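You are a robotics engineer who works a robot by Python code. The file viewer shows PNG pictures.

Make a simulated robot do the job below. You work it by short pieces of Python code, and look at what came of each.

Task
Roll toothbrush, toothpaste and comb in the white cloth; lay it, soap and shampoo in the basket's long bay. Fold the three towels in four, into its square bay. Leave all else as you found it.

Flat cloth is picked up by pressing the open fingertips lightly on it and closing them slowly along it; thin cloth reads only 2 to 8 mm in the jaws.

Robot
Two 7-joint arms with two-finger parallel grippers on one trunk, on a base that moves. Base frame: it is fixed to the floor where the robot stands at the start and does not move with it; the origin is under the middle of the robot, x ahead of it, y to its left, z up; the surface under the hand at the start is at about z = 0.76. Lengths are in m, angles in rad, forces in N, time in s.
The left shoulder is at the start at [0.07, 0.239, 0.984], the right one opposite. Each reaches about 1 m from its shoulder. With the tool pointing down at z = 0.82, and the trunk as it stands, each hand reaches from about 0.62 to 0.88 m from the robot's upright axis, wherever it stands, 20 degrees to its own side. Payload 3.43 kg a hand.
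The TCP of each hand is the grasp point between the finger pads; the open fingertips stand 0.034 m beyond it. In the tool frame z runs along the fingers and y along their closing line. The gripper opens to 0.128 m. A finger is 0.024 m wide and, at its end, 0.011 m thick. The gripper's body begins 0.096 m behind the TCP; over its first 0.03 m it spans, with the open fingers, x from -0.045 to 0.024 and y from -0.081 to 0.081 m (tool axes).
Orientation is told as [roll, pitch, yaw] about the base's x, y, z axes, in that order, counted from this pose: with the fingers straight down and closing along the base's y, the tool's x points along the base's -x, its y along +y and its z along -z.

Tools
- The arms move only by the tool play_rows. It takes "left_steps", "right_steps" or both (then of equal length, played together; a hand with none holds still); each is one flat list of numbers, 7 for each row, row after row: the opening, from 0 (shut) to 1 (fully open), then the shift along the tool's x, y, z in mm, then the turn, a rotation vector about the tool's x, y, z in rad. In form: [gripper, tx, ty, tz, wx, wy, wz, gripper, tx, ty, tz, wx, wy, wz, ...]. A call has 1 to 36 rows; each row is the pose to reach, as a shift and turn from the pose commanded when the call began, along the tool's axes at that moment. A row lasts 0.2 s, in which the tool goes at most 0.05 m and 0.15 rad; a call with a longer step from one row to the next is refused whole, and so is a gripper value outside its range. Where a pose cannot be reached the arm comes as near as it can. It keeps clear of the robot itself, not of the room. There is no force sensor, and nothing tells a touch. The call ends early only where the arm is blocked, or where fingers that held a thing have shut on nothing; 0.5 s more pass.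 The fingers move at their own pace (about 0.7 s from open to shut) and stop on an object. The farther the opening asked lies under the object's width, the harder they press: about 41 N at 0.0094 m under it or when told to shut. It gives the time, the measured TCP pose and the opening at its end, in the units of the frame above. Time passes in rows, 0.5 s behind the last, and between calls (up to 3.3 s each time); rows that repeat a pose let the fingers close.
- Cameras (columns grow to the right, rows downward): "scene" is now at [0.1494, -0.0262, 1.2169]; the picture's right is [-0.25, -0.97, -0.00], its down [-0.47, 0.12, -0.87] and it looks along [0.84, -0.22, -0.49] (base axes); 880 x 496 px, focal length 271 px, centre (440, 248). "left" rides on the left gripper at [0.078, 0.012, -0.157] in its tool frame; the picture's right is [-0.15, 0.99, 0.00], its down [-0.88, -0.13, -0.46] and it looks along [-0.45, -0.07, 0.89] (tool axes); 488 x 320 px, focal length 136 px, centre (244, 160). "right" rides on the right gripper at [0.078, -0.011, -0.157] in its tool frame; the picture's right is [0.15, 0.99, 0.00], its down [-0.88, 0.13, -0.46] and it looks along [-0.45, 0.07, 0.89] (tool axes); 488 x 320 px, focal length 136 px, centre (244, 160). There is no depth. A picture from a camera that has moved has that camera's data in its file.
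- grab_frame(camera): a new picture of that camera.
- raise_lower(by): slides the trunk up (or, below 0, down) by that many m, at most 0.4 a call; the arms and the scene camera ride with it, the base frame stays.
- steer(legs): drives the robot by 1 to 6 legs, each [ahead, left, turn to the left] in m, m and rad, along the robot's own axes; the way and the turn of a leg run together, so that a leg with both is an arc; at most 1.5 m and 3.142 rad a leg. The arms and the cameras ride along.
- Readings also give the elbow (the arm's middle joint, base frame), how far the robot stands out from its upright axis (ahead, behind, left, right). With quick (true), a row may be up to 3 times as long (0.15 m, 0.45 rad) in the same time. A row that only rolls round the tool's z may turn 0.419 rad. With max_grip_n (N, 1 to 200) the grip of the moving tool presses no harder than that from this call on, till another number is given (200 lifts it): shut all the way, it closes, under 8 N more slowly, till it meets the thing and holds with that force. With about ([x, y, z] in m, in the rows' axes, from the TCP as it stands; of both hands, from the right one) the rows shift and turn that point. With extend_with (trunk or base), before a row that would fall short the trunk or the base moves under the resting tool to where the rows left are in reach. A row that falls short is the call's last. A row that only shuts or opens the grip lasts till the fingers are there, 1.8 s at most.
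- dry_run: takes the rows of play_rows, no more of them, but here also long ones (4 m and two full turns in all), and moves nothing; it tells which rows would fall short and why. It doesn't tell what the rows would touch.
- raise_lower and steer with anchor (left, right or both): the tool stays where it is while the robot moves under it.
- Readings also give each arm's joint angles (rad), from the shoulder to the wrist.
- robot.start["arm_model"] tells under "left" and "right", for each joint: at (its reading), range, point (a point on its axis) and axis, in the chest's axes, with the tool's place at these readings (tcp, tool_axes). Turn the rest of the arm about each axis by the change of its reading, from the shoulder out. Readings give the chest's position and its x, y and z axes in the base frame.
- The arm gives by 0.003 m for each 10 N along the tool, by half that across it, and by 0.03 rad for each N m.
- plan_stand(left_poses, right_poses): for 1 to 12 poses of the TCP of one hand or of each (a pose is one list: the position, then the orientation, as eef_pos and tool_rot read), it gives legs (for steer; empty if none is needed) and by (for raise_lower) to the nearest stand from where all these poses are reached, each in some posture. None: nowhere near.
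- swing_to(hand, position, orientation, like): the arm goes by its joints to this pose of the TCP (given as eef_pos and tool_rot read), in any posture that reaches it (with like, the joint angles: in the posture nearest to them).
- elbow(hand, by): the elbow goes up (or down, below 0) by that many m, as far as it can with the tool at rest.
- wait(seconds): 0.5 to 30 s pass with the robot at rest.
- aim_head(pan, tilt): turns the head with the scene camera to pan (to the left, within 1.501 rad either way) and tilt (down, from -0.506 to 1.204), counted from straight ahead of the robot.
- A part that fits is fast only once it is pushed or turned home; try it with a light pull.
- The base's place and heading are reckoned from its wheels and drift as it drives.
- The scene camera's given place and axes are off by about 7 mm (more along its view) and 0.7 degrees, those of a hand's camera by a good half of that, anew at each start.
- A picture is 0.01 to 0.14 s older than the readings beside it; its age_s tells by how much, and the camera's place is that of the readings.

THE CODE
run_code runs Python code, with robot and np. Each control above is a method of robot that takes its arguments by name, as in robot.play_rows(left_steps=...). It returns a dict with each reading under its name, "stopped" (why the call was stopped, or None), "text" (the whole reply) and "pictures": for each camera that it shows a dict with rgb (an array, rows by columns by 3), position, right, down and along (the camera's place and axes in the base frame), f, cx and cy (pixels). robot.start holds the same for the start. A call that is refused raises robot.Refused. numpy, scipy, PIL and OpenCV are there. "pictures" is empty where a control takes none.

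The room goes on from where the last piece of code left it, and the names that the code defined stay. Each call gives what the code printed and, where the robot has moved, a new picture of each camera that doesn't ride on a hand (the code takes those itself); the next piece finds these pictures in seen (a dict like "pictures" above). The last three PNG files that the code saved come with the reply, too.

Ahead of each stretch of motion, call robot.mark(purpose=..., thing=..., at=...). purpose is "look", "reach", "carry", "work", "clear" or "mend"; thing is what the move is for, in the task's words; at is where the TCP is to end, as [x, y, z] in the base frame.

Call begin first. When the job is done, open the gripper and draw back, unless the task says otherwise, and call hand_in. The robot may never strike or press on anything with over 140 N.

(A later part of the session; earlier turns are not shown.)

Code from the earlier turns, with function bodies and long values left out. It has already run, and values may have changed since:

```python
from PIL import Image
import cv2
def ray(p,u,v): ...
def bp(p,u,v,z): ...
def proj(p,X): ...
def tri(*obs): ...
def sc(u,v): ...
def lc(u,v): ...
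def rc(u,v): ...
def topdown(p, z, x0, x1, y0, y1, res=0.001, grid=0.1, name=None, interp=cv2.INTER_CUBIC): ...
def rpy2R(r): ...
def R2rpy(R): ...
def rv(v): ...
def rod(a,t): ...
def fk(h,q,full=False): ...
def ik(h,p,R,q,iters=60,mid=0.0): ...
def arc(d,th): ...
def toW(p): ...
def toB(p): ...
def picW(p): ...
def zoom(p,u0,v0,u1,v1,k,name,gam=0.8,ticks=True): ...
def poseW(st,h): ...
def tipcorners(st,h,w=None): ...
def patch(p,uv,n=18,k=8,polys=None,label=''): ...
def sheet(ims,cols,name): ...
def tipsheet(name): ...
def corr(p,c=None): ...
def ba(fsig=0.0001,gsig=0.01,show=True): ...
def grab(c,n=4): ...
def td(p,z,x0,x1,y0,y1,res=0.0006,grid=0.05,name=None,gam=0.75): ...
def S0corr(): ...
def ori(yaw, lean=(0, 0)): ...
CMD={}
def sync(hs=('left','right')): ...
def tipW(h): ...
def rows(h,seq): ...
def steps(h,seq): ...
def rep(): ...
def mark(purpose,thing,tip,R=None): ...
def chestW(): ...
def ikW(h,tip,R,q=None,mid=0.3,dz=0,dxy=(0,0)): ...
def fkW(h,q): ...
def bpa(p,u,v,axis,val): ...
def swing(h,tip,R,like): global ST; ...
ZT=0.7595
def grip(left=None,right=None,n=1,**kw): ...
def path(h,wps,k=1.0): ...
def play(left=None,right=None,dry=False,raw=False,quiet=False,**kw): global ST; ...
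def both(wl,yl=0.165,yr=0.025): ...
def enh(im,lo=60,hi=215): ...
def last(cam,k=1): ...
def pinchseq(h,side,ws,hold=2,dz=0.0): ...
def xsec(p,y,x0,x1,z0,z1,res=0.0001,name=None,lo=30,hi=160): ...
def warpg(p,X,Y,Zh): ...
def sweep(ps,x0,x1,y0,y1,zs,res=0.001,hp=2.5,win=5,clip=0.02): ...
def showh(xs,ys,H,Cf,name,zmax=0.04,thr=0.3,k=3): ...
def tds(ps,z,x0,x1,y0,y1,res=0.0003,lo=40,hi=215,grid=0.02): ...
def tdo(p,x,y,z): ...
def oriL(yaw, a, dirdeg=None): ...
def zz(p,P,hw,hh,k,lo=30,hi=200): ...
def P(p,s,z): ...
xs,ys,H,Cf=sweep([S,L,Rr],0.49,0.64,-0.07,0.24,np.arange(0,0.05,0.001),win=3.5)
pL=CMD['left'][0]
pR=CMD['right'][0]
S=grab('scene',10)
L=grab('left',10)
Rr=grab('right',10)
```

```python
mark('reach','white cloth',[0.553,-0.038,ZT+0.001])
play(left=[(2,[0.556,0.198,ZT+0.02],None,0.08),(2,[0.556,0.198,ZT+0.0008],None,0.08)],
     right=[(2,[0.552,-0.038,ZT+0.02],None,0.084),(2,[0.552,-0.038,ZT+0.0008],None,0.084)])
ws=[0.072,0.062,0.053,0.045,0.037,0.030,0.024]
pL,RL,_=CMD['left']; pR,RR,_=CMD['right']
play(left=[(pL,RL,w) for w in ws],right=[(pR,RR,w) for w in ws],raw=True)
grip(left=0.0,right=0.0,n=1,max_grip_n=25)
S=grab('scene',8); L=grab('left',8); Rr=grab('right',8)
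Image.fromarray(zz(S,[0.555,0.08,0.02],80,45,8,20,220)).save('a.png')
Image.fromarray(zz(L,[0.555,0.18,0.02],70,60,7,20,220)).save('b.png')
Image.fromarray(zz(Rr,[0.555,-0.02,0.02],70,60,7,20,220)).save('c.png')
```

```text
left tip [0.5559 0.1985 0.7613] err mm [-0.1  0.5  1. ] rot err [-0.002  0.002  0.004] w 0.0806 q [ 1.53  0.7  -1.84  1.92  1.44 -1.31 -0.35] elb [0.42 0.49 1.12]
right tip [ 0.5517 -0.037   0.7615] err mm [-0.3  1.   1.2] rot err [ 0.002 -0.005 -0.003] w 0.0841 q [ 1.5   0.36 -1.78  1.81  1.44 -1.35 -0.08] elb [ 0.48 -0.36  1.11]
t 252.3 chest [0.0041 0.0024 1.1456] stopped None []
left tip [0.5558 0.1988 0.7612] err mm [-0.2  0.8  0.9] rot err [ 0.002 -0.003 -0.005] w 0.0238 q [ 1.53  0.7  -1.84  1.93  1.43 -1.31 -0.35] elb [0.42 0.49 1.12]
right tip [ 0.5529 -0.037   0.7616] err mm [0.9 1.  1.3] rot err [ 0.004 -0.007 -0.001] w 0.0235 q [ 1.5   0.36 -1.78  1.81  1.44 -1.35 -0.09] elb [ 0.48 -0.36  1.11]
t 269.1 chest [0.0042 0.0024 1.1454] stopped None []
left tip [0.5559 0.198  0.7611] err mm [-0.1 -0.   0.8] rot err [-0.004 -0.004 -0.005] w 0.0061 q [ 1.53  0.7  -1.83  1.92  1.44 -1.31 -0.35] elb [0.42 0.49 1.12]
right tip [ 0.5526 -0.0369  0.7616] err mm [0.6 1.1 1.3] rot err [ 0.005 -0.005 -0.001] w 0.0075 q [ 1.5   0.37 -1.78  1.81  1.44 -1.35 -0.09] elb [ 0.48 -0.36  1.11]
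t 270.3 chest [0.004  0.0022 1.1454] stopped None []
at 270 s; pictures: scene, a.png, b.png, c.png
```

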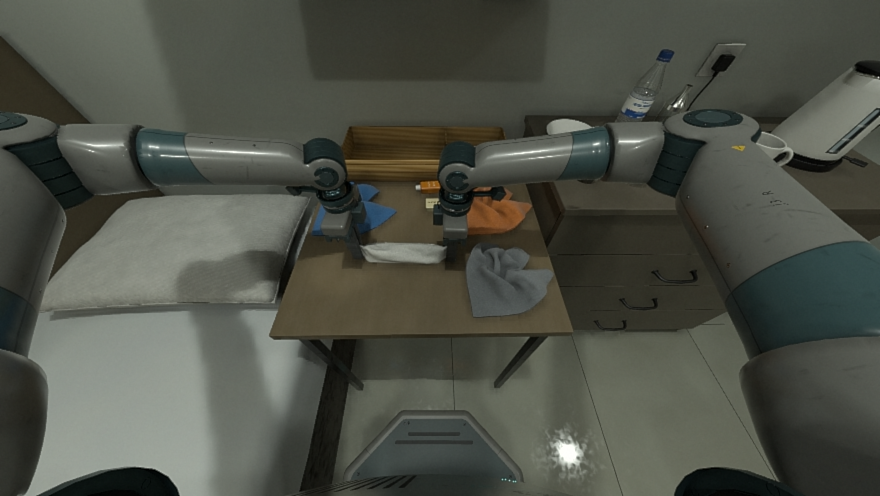

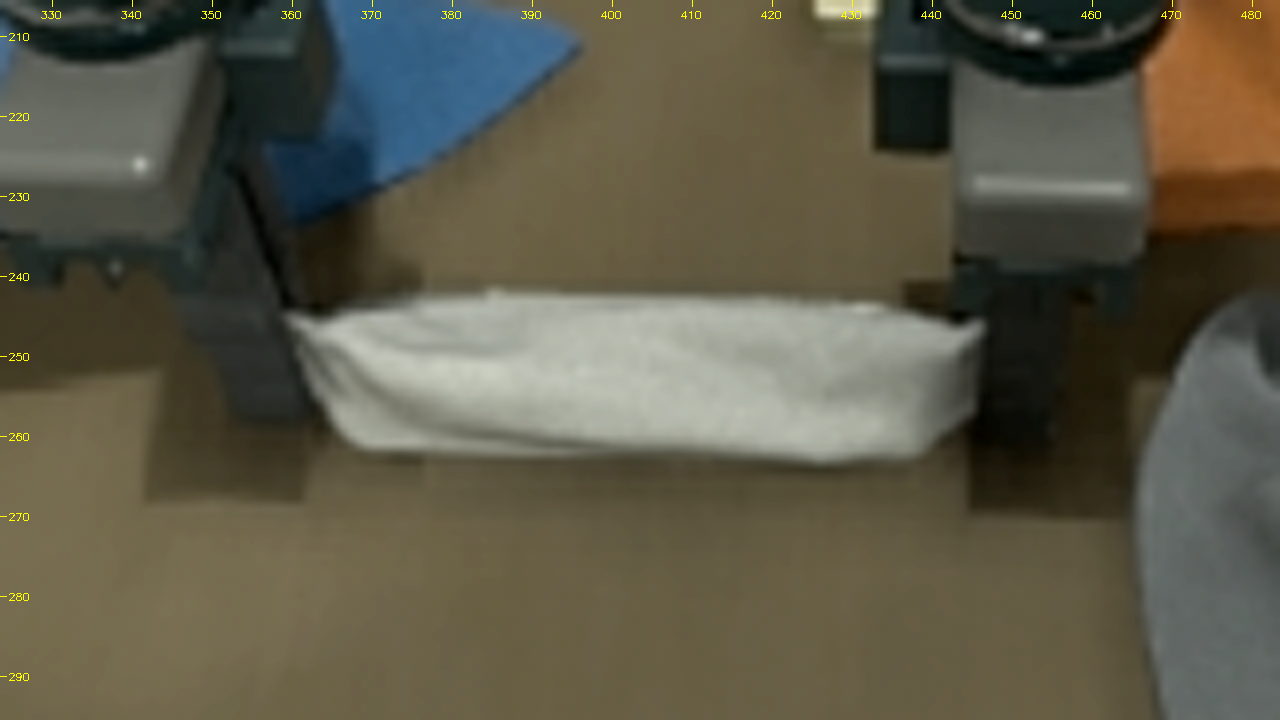

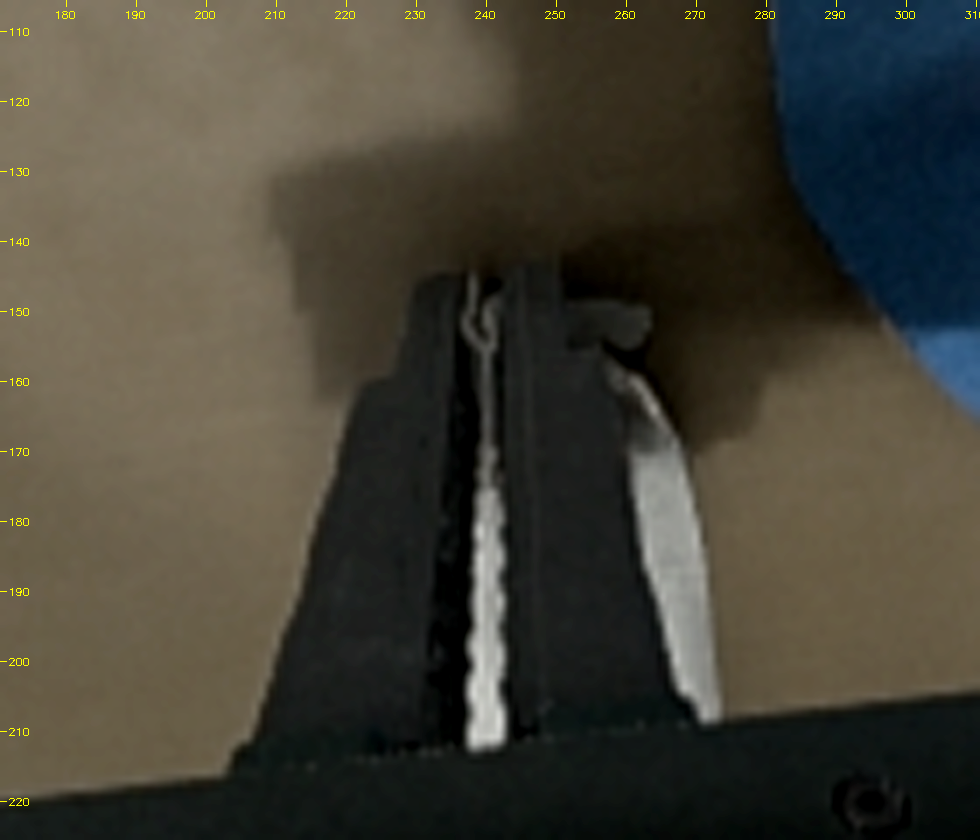

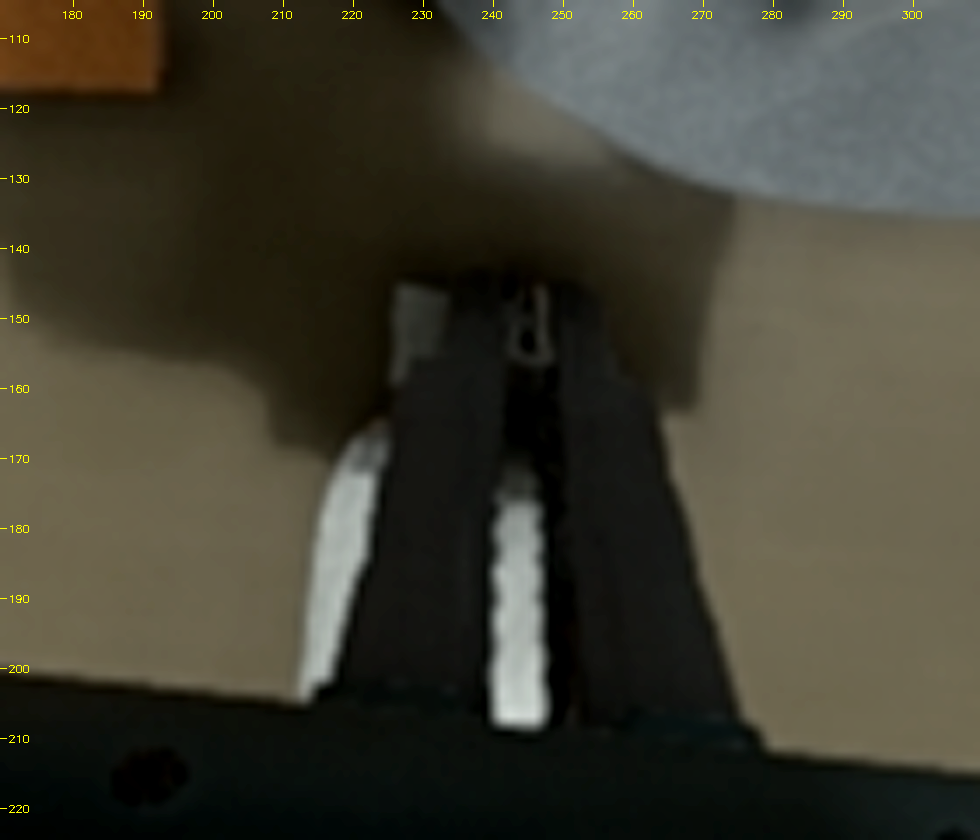

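```python
mark('carry','white cloth roll',[0.975,0.018,ZT+0.012],ori(90,(-15,0)))
play(left=[(2,[0.556,0.197,ZT+0.012],None,0),(3,[0.56,0.197,ZT+0.045],None,0)],
     right=[(2,[0.552,-0.037,ZT+0.012],None,0),(3,[0.558,-0.037,ZT+0.045],None,0)])
S=grab('scene',8); L=grab('left',8); Rr=grab('right',8)
Image.fromarray(zz(S,[0.555,0.08,0.04],80,45,8,20,220)).save('a.png')
Image.fromarray(zz(L,[0.555,0.18,0.05],70,60,7,20,220)).save('b.png')
Image.fromarray(zz(Rr,[0.555,-0.02,0.05],70,60,7,20,220)).save('c.png')
```

```text
left tip [0.56   0.1976 0.8043] err mm [-0.   0.6 -0.2] rot err [-0.002 -0.002 -0.005] w 0.0061 q [ 1.61  0.71 -1.82  1.94  1.52 -1.35 -0.36] elb [0.41 0.5  1.15]
right tip [ 0.558  -0.0363  0.804 ] err mm [-0.   0.7 -0.5] rot err [ 0.005 -0.002 -0.001] w 0.0075 q [ 1.56  0.37 -1.74  1.82  1.51 -1.4  -0.1 ] elb [ 0.48 -0.36  1.13]
t 271.9 chest [0.0048 0.0023 1.1434] stopped None []
at 272 s; pictures: scene, a.png, b.png, c.png
```

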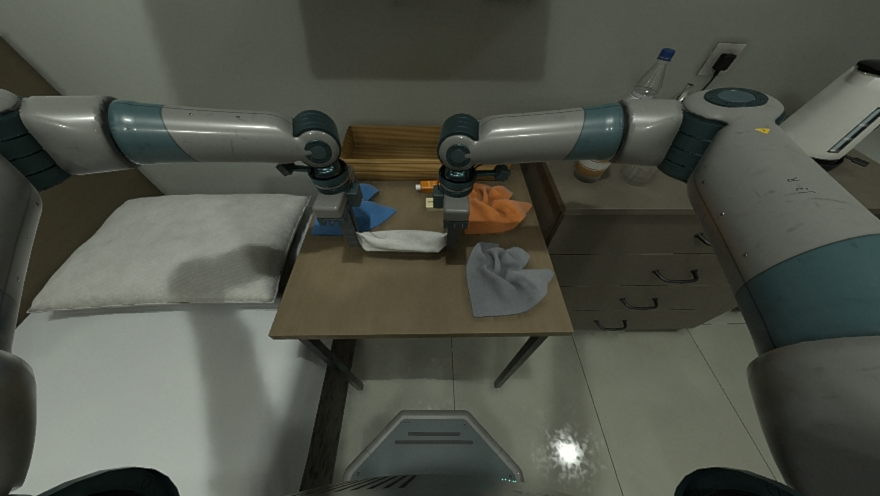

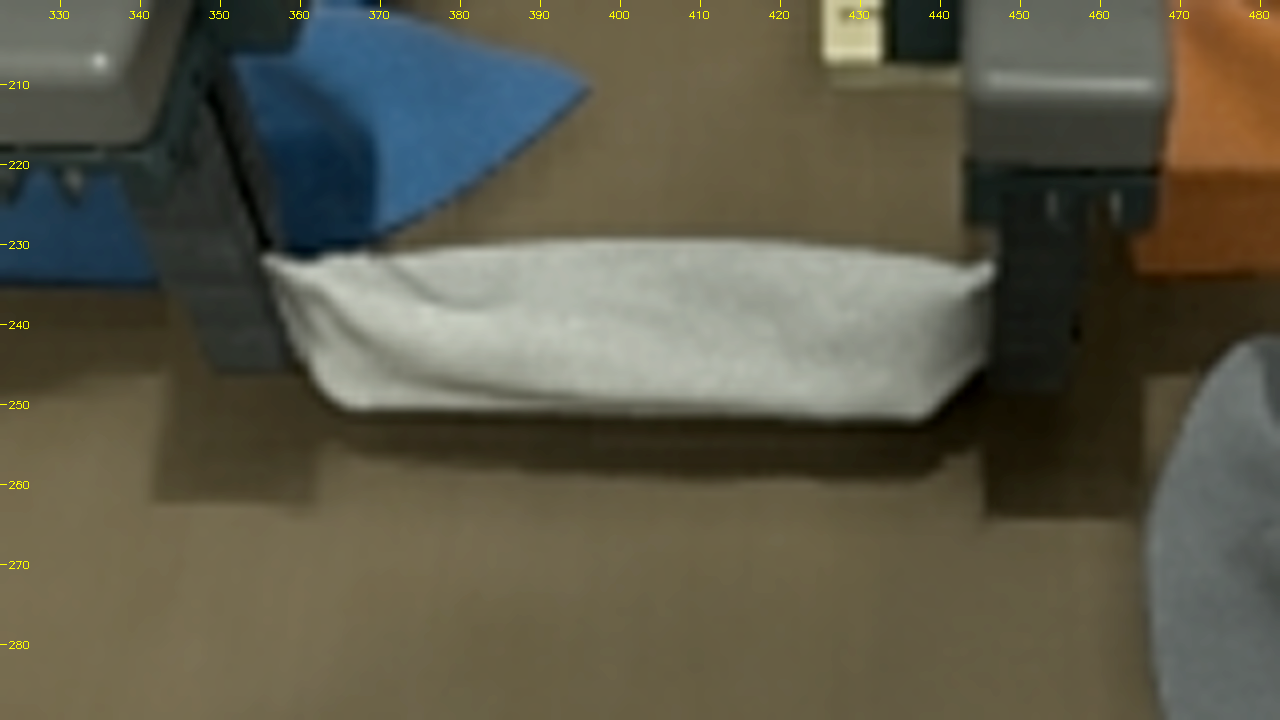

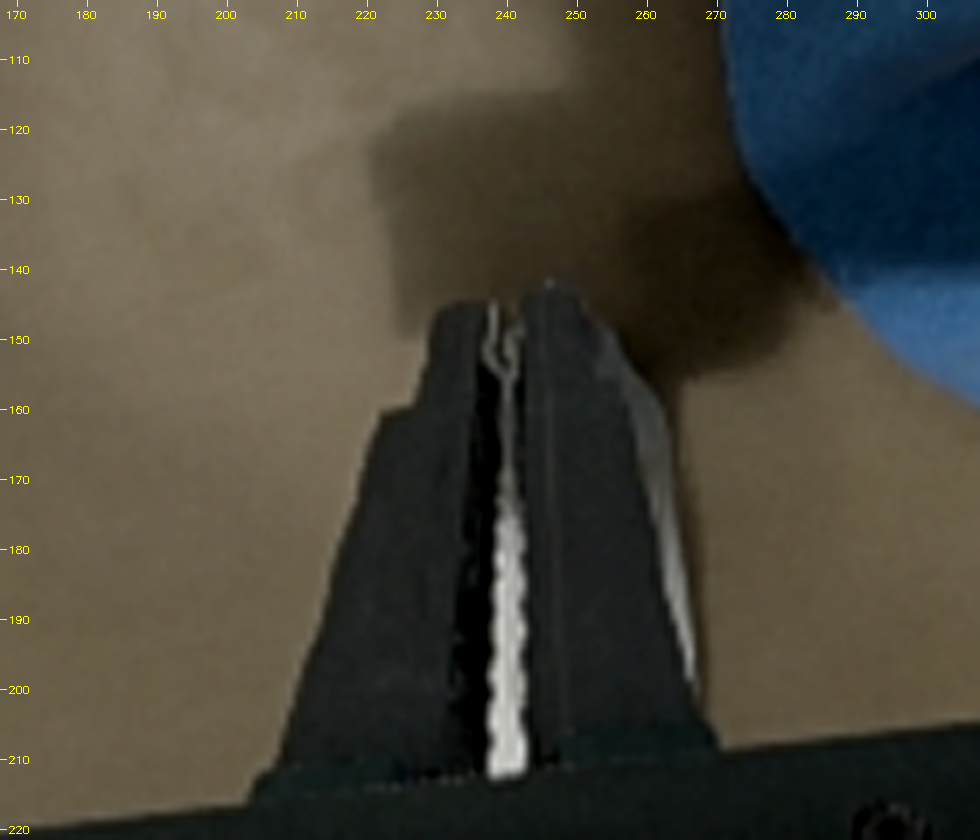

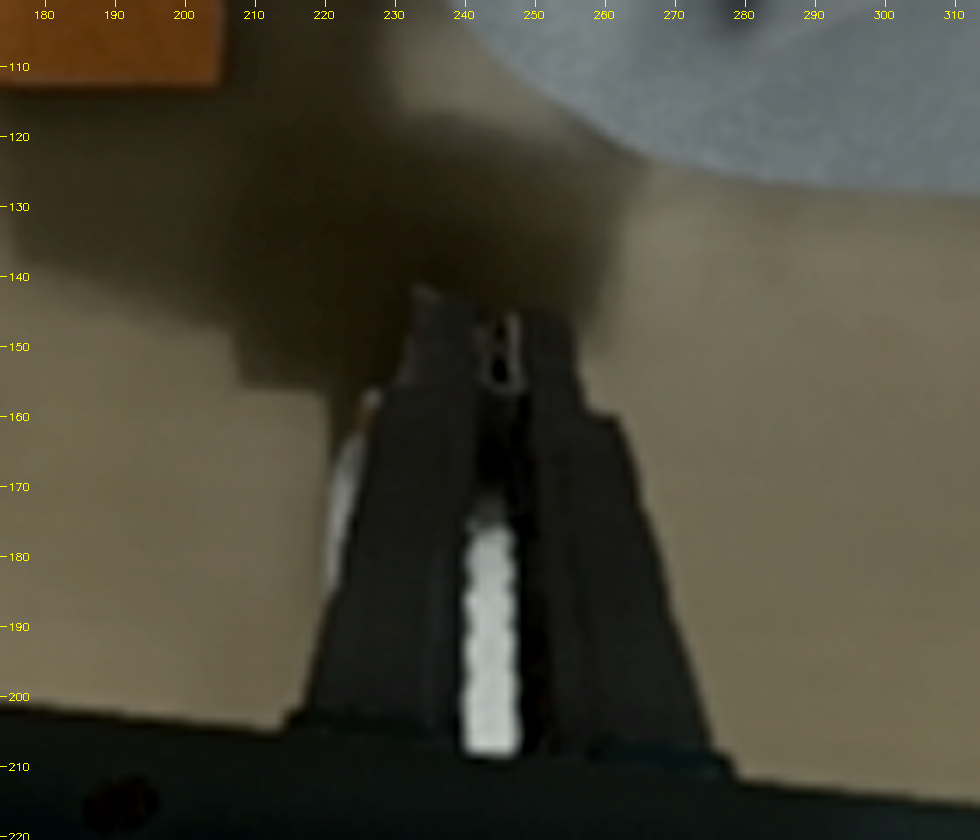

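```python
play(left=[(3,[0.59,0.205,ZT+0.10],ori(-90.5,(-6,0)),0),(5,[0.68,0.253,ZT+0.13],ori(-90,(-25,0)),0)],
     right=[(3,[0.589,-0.029,ZT+0.10],ori(89.5,(-6,0)),0),(5,[0.68,0.019,ZT+0.13],ori(90,(-25,0)),0)])
ST=robot.aim_head(pan=0,tilt=0.72)
S_pre=grab('scene',8); L_pre=grab('left',4); R_pre=grab('right',4)
Image.fromarray(cv2.resize(enh(S_pre['rgb'],0,200),None,fx=1.6,fy=1.6,interpolation=cv2.INTER_CUBIC)).save('a.png')
print(ST['text'])
```

```text
left tip [0.68   0.2533 0.89  ] err mm [-0.   0.3  0.5] rot err [-0.003  0.005 -0.003] w 0.0061 q [ 1.71  0.83 -1.78  1.94  1.22 -1.25 -0.38] elb [0.38 0.54 1.18]
right tip [0.6797 0.0198 0.8893] err mm [-0.3  0.8 -0.2] rot err [ 0.     0.001 -0.002] w 0.0075 q [ 1.69  0.24 -1.75  1.72  1.22 -1.37 -0.03] elb [ 0.49 -0.31  1.19]
t 274.6 chest [0.0049 0.0028 1.1454] stopped None []
t: 275.8
left_eef_pos: [1.0003, -0.4794, 0.9208]
left_tool_rot: [0.431, -0.005, 3.098]
left_gripper_width: 0.0061
left_joint angles: [1.709, 0.829, -1.782, 1.939, 1.215, -1.248, -0.384]
left_elbow: [1.293, -0.206, 1.182]
right_eef_pos: [0.7664, -0.4696, 0.9199]
right_tool_rot: [-0.435, 0.0, -0.042]
right_gripper_width: 0.0075
right_joint angles: [1.688, 0.239, -1.751, 1.716, 1.218, -1.374, -0.028]
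right_elbow: [0.446, -0.282, 1.19]
trunk travel left (down, up): [-0.626, 0.314]
robot x, y, heading: [0.7738, 0.196, -1.611]
stands out: [0.69, 0.3, 0.61, 0.37]
chest position: [0.7765, 0.191, 1.1454]
chest axes: [[-0.0401, -0.9992, -0.0046], [0.9992, -0.0401, -0.0011], [0.0009, -0.0047, 1.0]]
head pan, tilt: [0.002, 0.721]
at 276 s; pictures: scene, a.png
```

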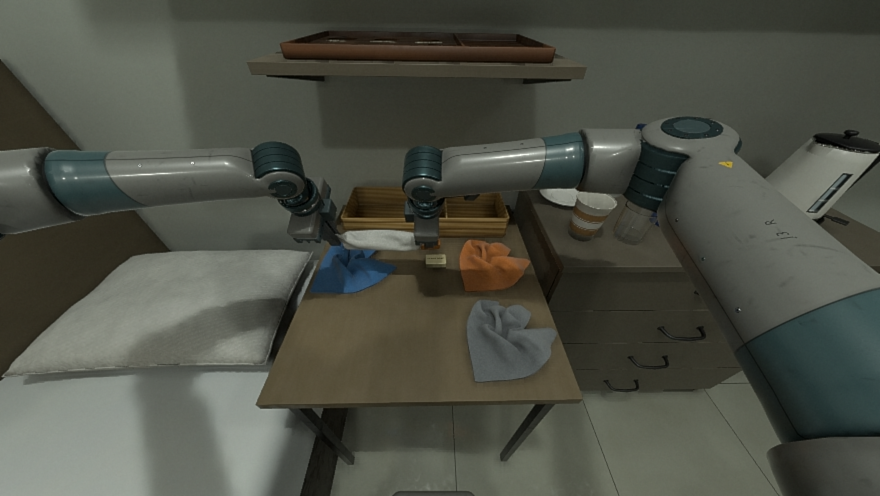

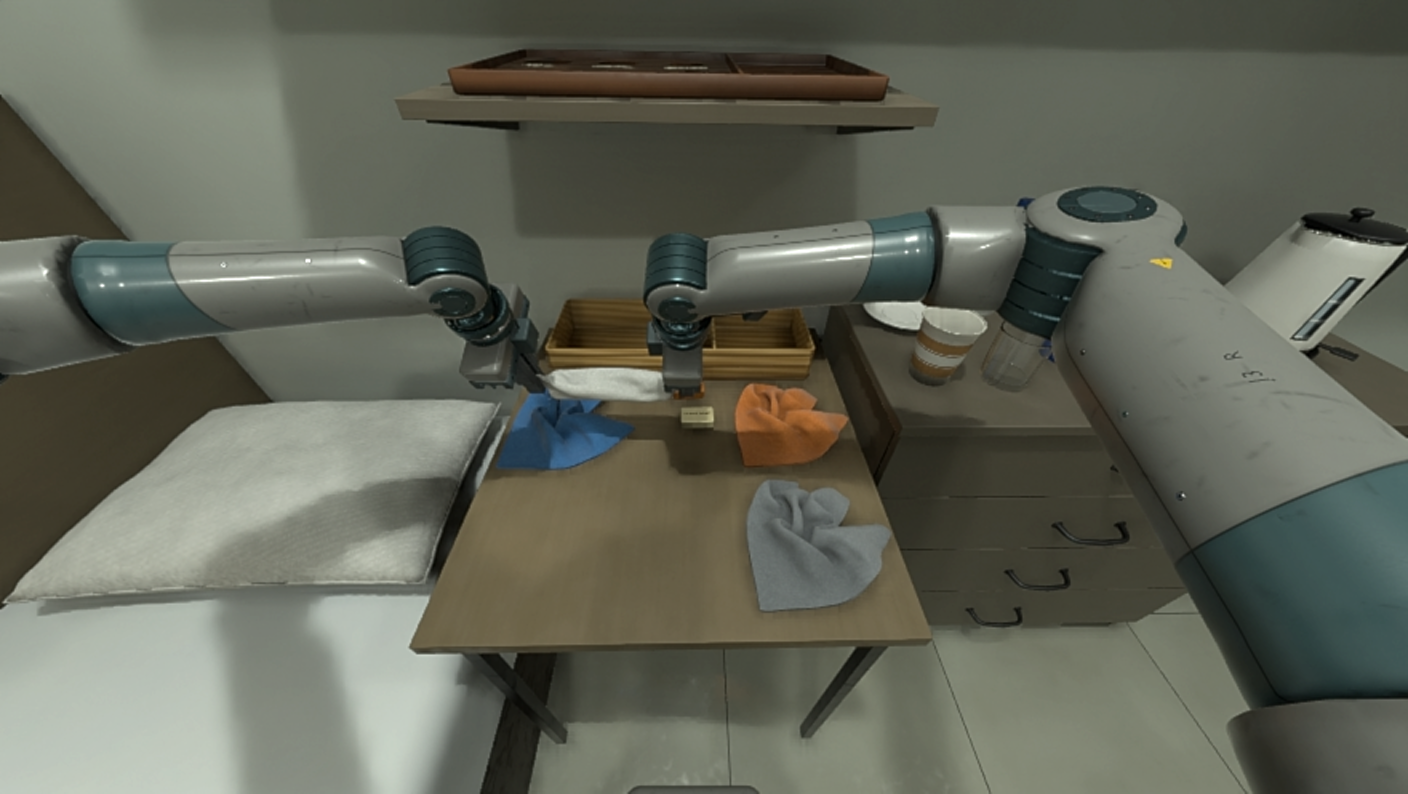

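```python
b=bpa(S_pre,280,52.3,0,1.07); print('back top left',b,'front top left',bp(S_pre,248,62,b[2]),bpa(S_pre,248,62,1,b[1]))
for u,v in((250,74),(583,78)): print([np.round(bpa(S_pre,u,v,0,x),3) for x in (0.78,0.82,0.86)])
print('bracket low at wall',bpa(S_pre,324,81,0,1.07),bpa(S_pre,523,83,0,1.07))
for h in('left','right'): print(h,np.round(fkW(h,ST[h+'_joint angles'])[2],3))
ST=robot.steer(legs=[[0.13,0,0]])
g0={h:CMD[h][2] for h in CMD}; sync(); rep(); print(ST['robot x, y, heading'],toW([*ST['robot x, y, heading'][:2],0]))
S_post=grab('scene',8); L_post=grab('left',4); R_post=grab('right',4)
tds([S_pre,S_post],0.0,0.33,0.9,-0.32,0.38,res=0.0007,lo=10,hi=200,grid=0.05)
```

```text
back top left [1.07   0.4356 1.2337] front top left [0.9095 0.4393 1.2337] [0.9031 0.4356 1.2347]
[array([0.78 , 0.369, 1.233]), array([0.82 , 0.392, 1.226]), array([0.86 , 0.416, 1.219])]
[array([ 0.78 , -0.284,  1.237]), array([ 0.82 , -0.302,  1.23 ]), array([ 0.86 , -0.321,  1.223])]
bracket low at wall [1.07   0.3337 1.1673] [ 1.07   -0.2463  1.1716]
left [[0.071 0.167 1.145]
 [0.071 0.243 1.145]
 [0.157 0.338 1.157]
 [0.382 0.538 1.181]
 [0.46  0.457 1.168]
 [0.563 0.256 1.137]
 [0.587 0.255 1.087]]
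right [[ 0.071 -0.159  1.146]
 [ 0.071 -0.235  1.146]
 [ 0.195 -0.266  1.161]
 [ 0.493 -0.306  1.19 ]
 [ 0.537 -0.203  1.175]
 [ 0.562  0.021  1.136]
 [ 0.586  0.021  1.086]]
left tip [0.8123 0.252  0.8904] err mm [0. 0. 0.] rot err [0. 0. 0.] w 0.0061 q [ 1.71  0.83 -1.78  1.94  1.22 -1.25 -0.38] elb [0.51 0.54 1.18]
right tip [0.8116 0.0182 0.8896] err mm [0. 0. 0.] rot err [0. 0. 0.] w 0.0075 q [ 1.69  0.24 -1.75  1.72  1.22 -1.37 -0.03] elb [ 0.62 -0.31  1.19]
t 278.1 chest [0.1369 0.0028 1.1454] stopped None []
[0.7679, 0.0666, -1.614] [ 0.1295 -0.0007  0.    ]
at 278 s; pictures: scene, a.png, b.png
```

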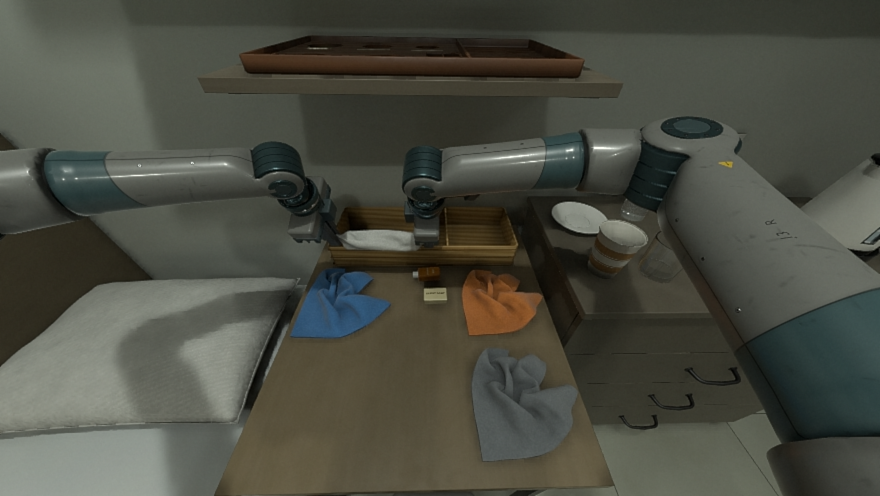

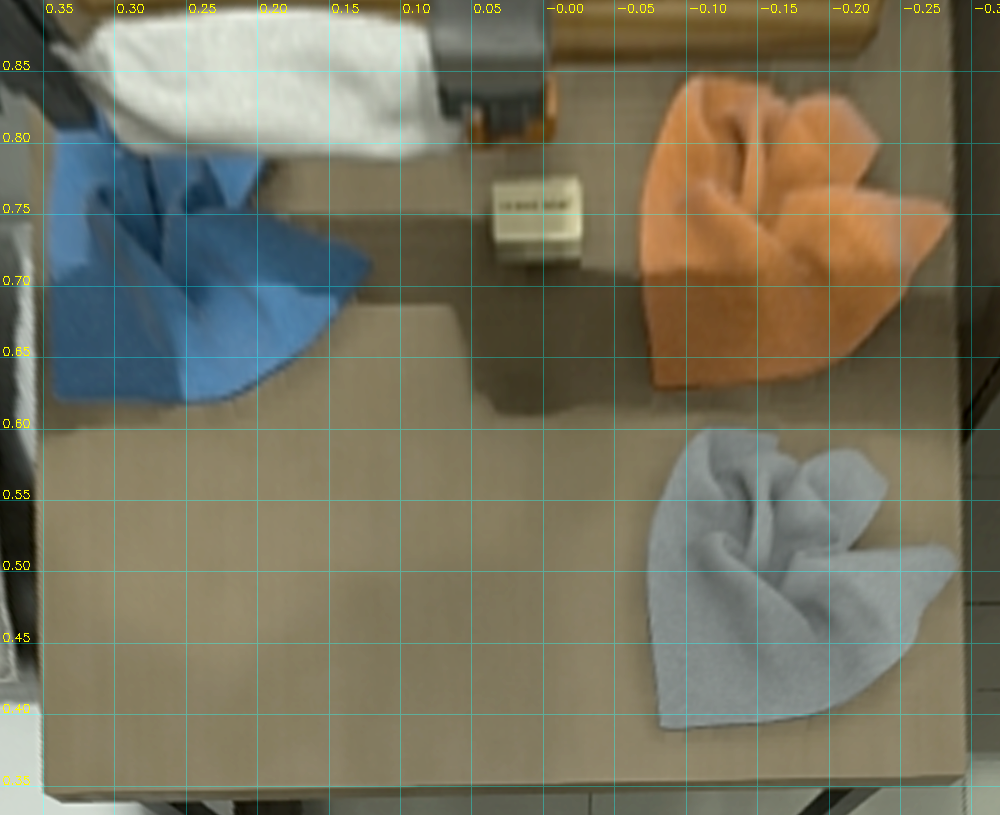

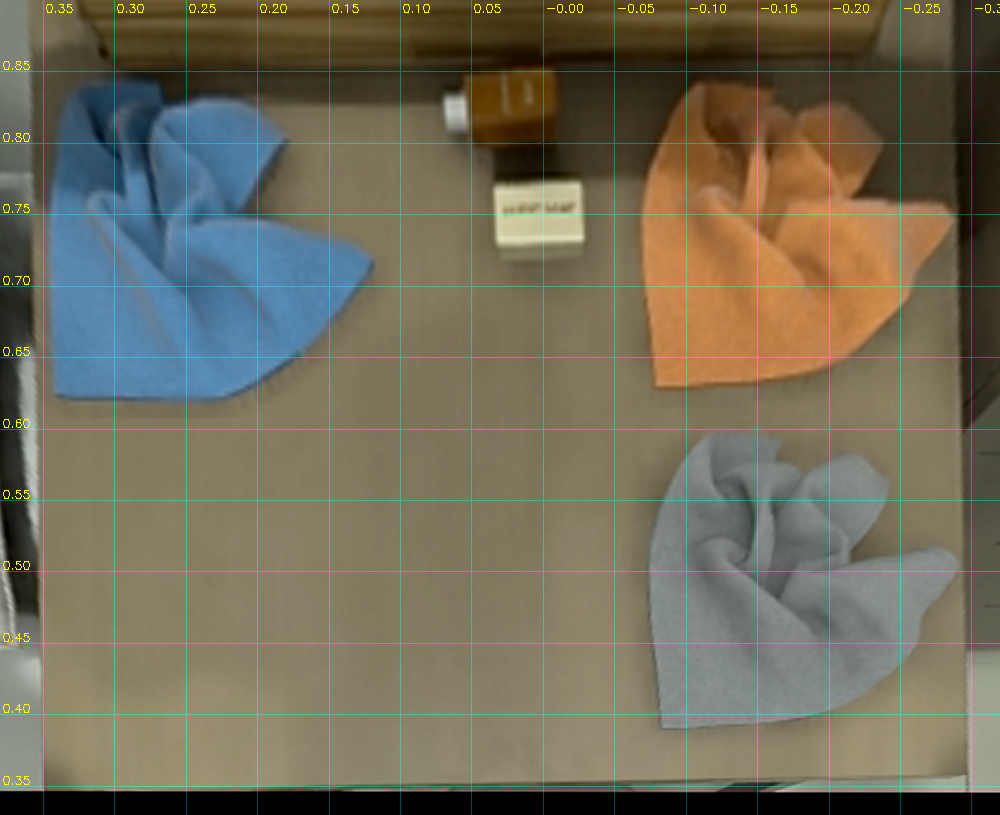

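```python
print(tri((S_pre,248,62),(S_post,199,78)),tri((S_pre,250,74),(S_post,204,92)))
Image.fromarray(zoom(S_post,310,190,540,290,6,None,gam=0.6)).save('a.png')
Image.fromarray(zoom(L_post,120,0,488,240,3.5,None,gam=0.6)).save('b.png')
Image.fromarray(zoom(R_post,0,0,368,240,3.5,None,gam=0.6)).save('c.png')
```

```text
(array([0.7423, 0.3414, 1.2582]), [array([0.1, 0.1]), array([-0.1, -0.2])]) (array([0.7529, 0.3524, 1.2379]), [array([0.1, 0.1]), array([-0.1, -0.1])])
at 278 s; pictures: a.png, b.png, c.png
```

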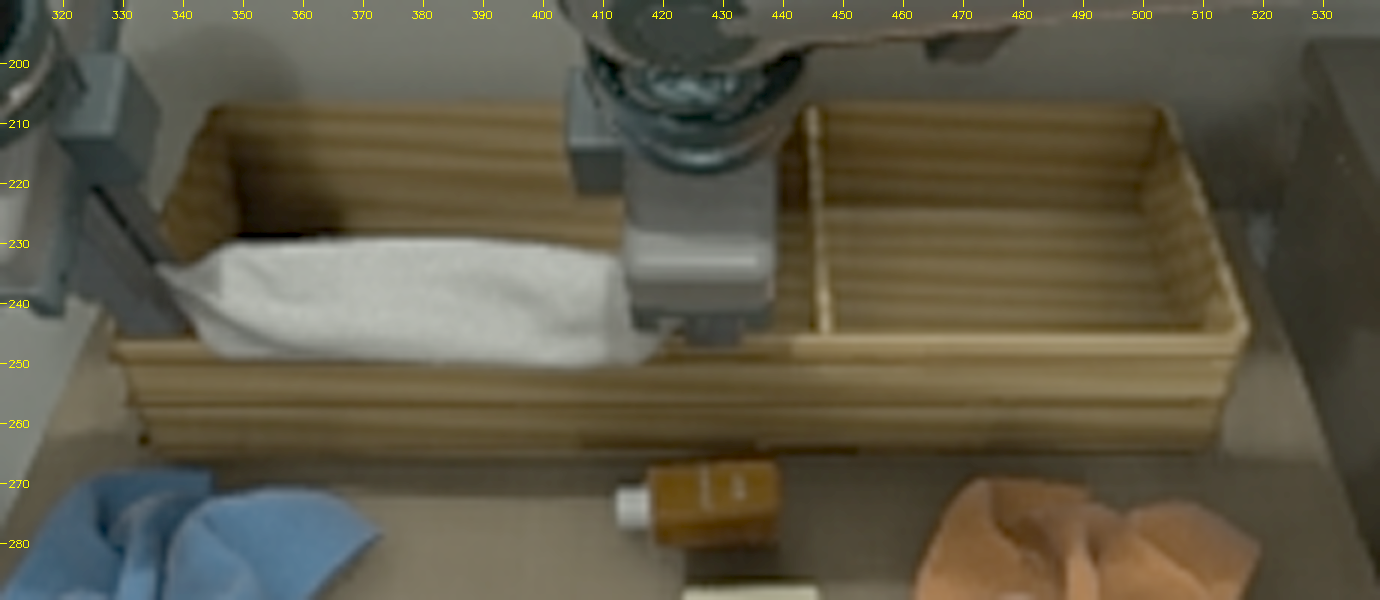

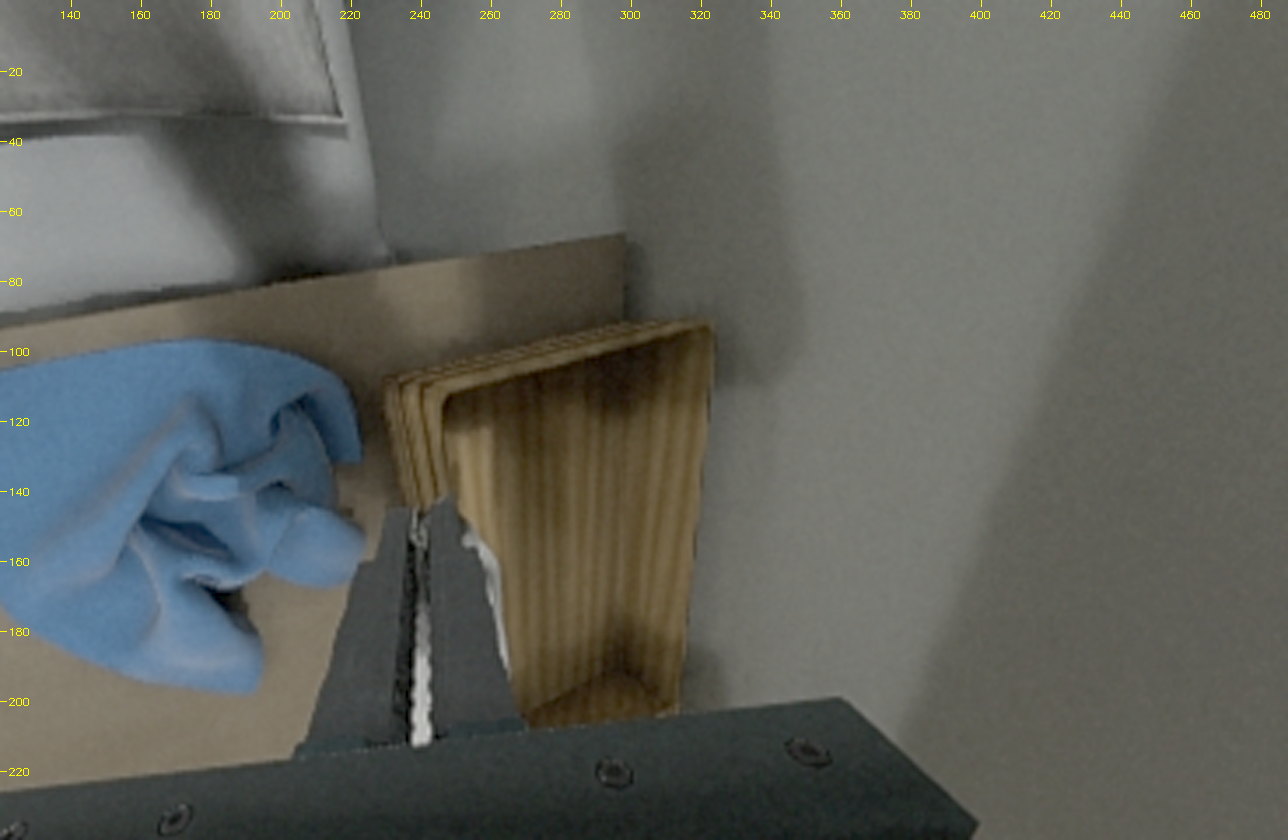

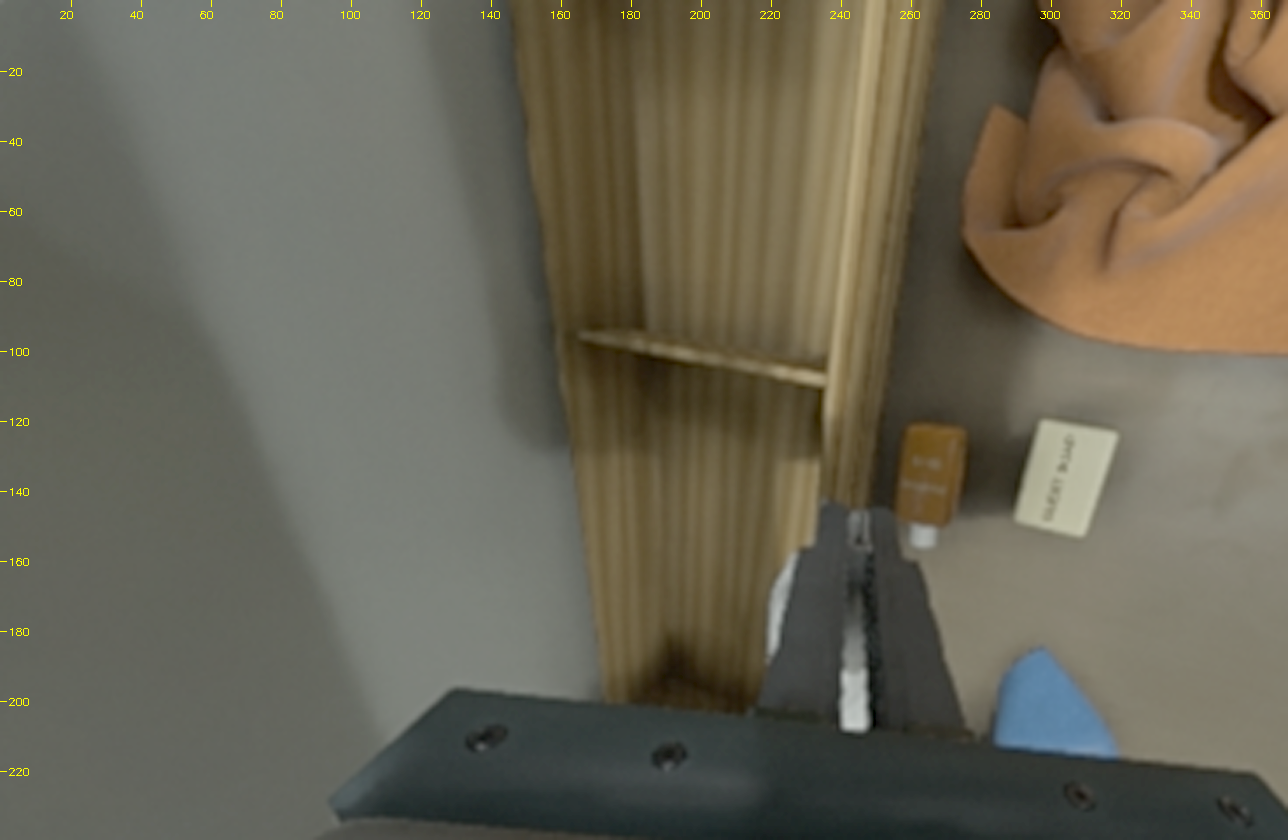

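```python
def line2(p1,uv1,p2,uv2,y):
    # x,z of a line along y seen in two pictures
    A=[];b=[]
    for p,uv in((p1,uv1),(p2,uv2)):
        o,d=ray(p,*uv); n=np.cross(d,[0,1,0]); A.append([n[0],n[2]]); b.append(n[0]*o[0]+n[2]*o[2])
    r=np.linalg.solve(A,b); return r[0].round(4),(r[1]-ZT).round(4)
print('floor/back',line2(S_post,(470,224),R_post,(182,40),0))
print('back rim',line2(S_post,(470,206.5),R_post,(150.5,40),0))
print('front rim',line2(S_post,(470,246.5),R_post,(246.5,40),0))
print('front foot',line2(S_post,(470,265),R_post,(263.5,40),0))
print('div',tri((S_post,445,208),(R_post,166,95.5)),tri((S_post,447,244),(R_post,236,108)))
print('left rim',tri((S_post,346,207),(L_post,323,92.5)),tri((S_post,328,247),(L_post,244,110)))
print('floor corner',tri((L_post,297,192),(R_post,187,100)))
```

```text
floor/back (np.float64(1.0353), np.float64(0.0213))
back rim (np.float64(1.0592), np.float64(0.0767))
front rim (np.float64(0.8513), np.float64(0.0827))
front foot (np.float64(0.8549), np.float64(0.0053))
div (array([ 1.0085, -0.0279,  0.8593]), [array([0.6, 1. ]), array([-1.7,  0.9])]) (array([ 0.8545, -0.0308,  0.8469]), [array([0.6, 0.2]), array([-0.5,  0.9])])
left rim (array([1.0422, 0.2985, 0.8397]), [array([ 0., -0.]), array([-0.1, -0. ])]) (array([0.8502, 0.299 , 0.8375]), [array([ 0.4, -0.4]), array([-0.8, -0.5])])
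floor corner (array([ 1.0337, -0.0187,  0.7811]), [array([-1.2, -0.1]), array([-1.7, -0.2])])
at 278 s; pictures: none, as the robot has not moved
```

```python
CMD['left']=(CMD['left'][0],CMD['left'][1],0.0); CMD['right']=(CMD['right'][0],CMD['right'][1],0.0)
play(left=[(3,[0.90,0.252,ZT+0.128],ori(-90,(-25,0)),0),(3,[0.94,0.252,ZT+0.075],ori(-90,(-20,0)),0)],
     right=[(3,[0.90,0.018,ZT+0.128],ori(90,(-25,0)),0),(3,[0.94,0.018,ZT+0.075],ori(90,(-20,0)),0)])
S=grab('scene',6); L=grab('left',6); Rr=grab('right',6)
Image.fromarray(zoom(S,310,150,540,290,5,None,gam=0.6)).save('a.png')
Image.fromarray(zoom(L,120,0,488,240,3.5,None,gam=0.6)).save('b.png')
Image.fromarray(zoom(Rr,0,0,368,240,3.5,None,gam=0.6)).save('c.png')
```

```text
left tip [0.9404 0.2513 0.8339] err mm [ 0.4 -0.7 -0.6] rot err [-0.002  0.    -0.003] w 0.0061 q [ 1.59  0.59 -1.77  1.34  1.37 -1.14 -0.75] elb [0.58 0.45 1.15]
right tip [0.9401 0.0178 0.8344] err mm [ 0.1 -0.2 -0.1] rot err [-0.002  0.     0.   ] w 0.0075 q [ 1.57  0.09 -1.74  1.08  1.33 -1.24 -0.51] elb [ 0.63 -0.24  1.14]
t 279.9 chest [0.1378 0.0026 1.1466] stopped None []
at 280 s; pictures: scene, a.png, b.png, c.png
```

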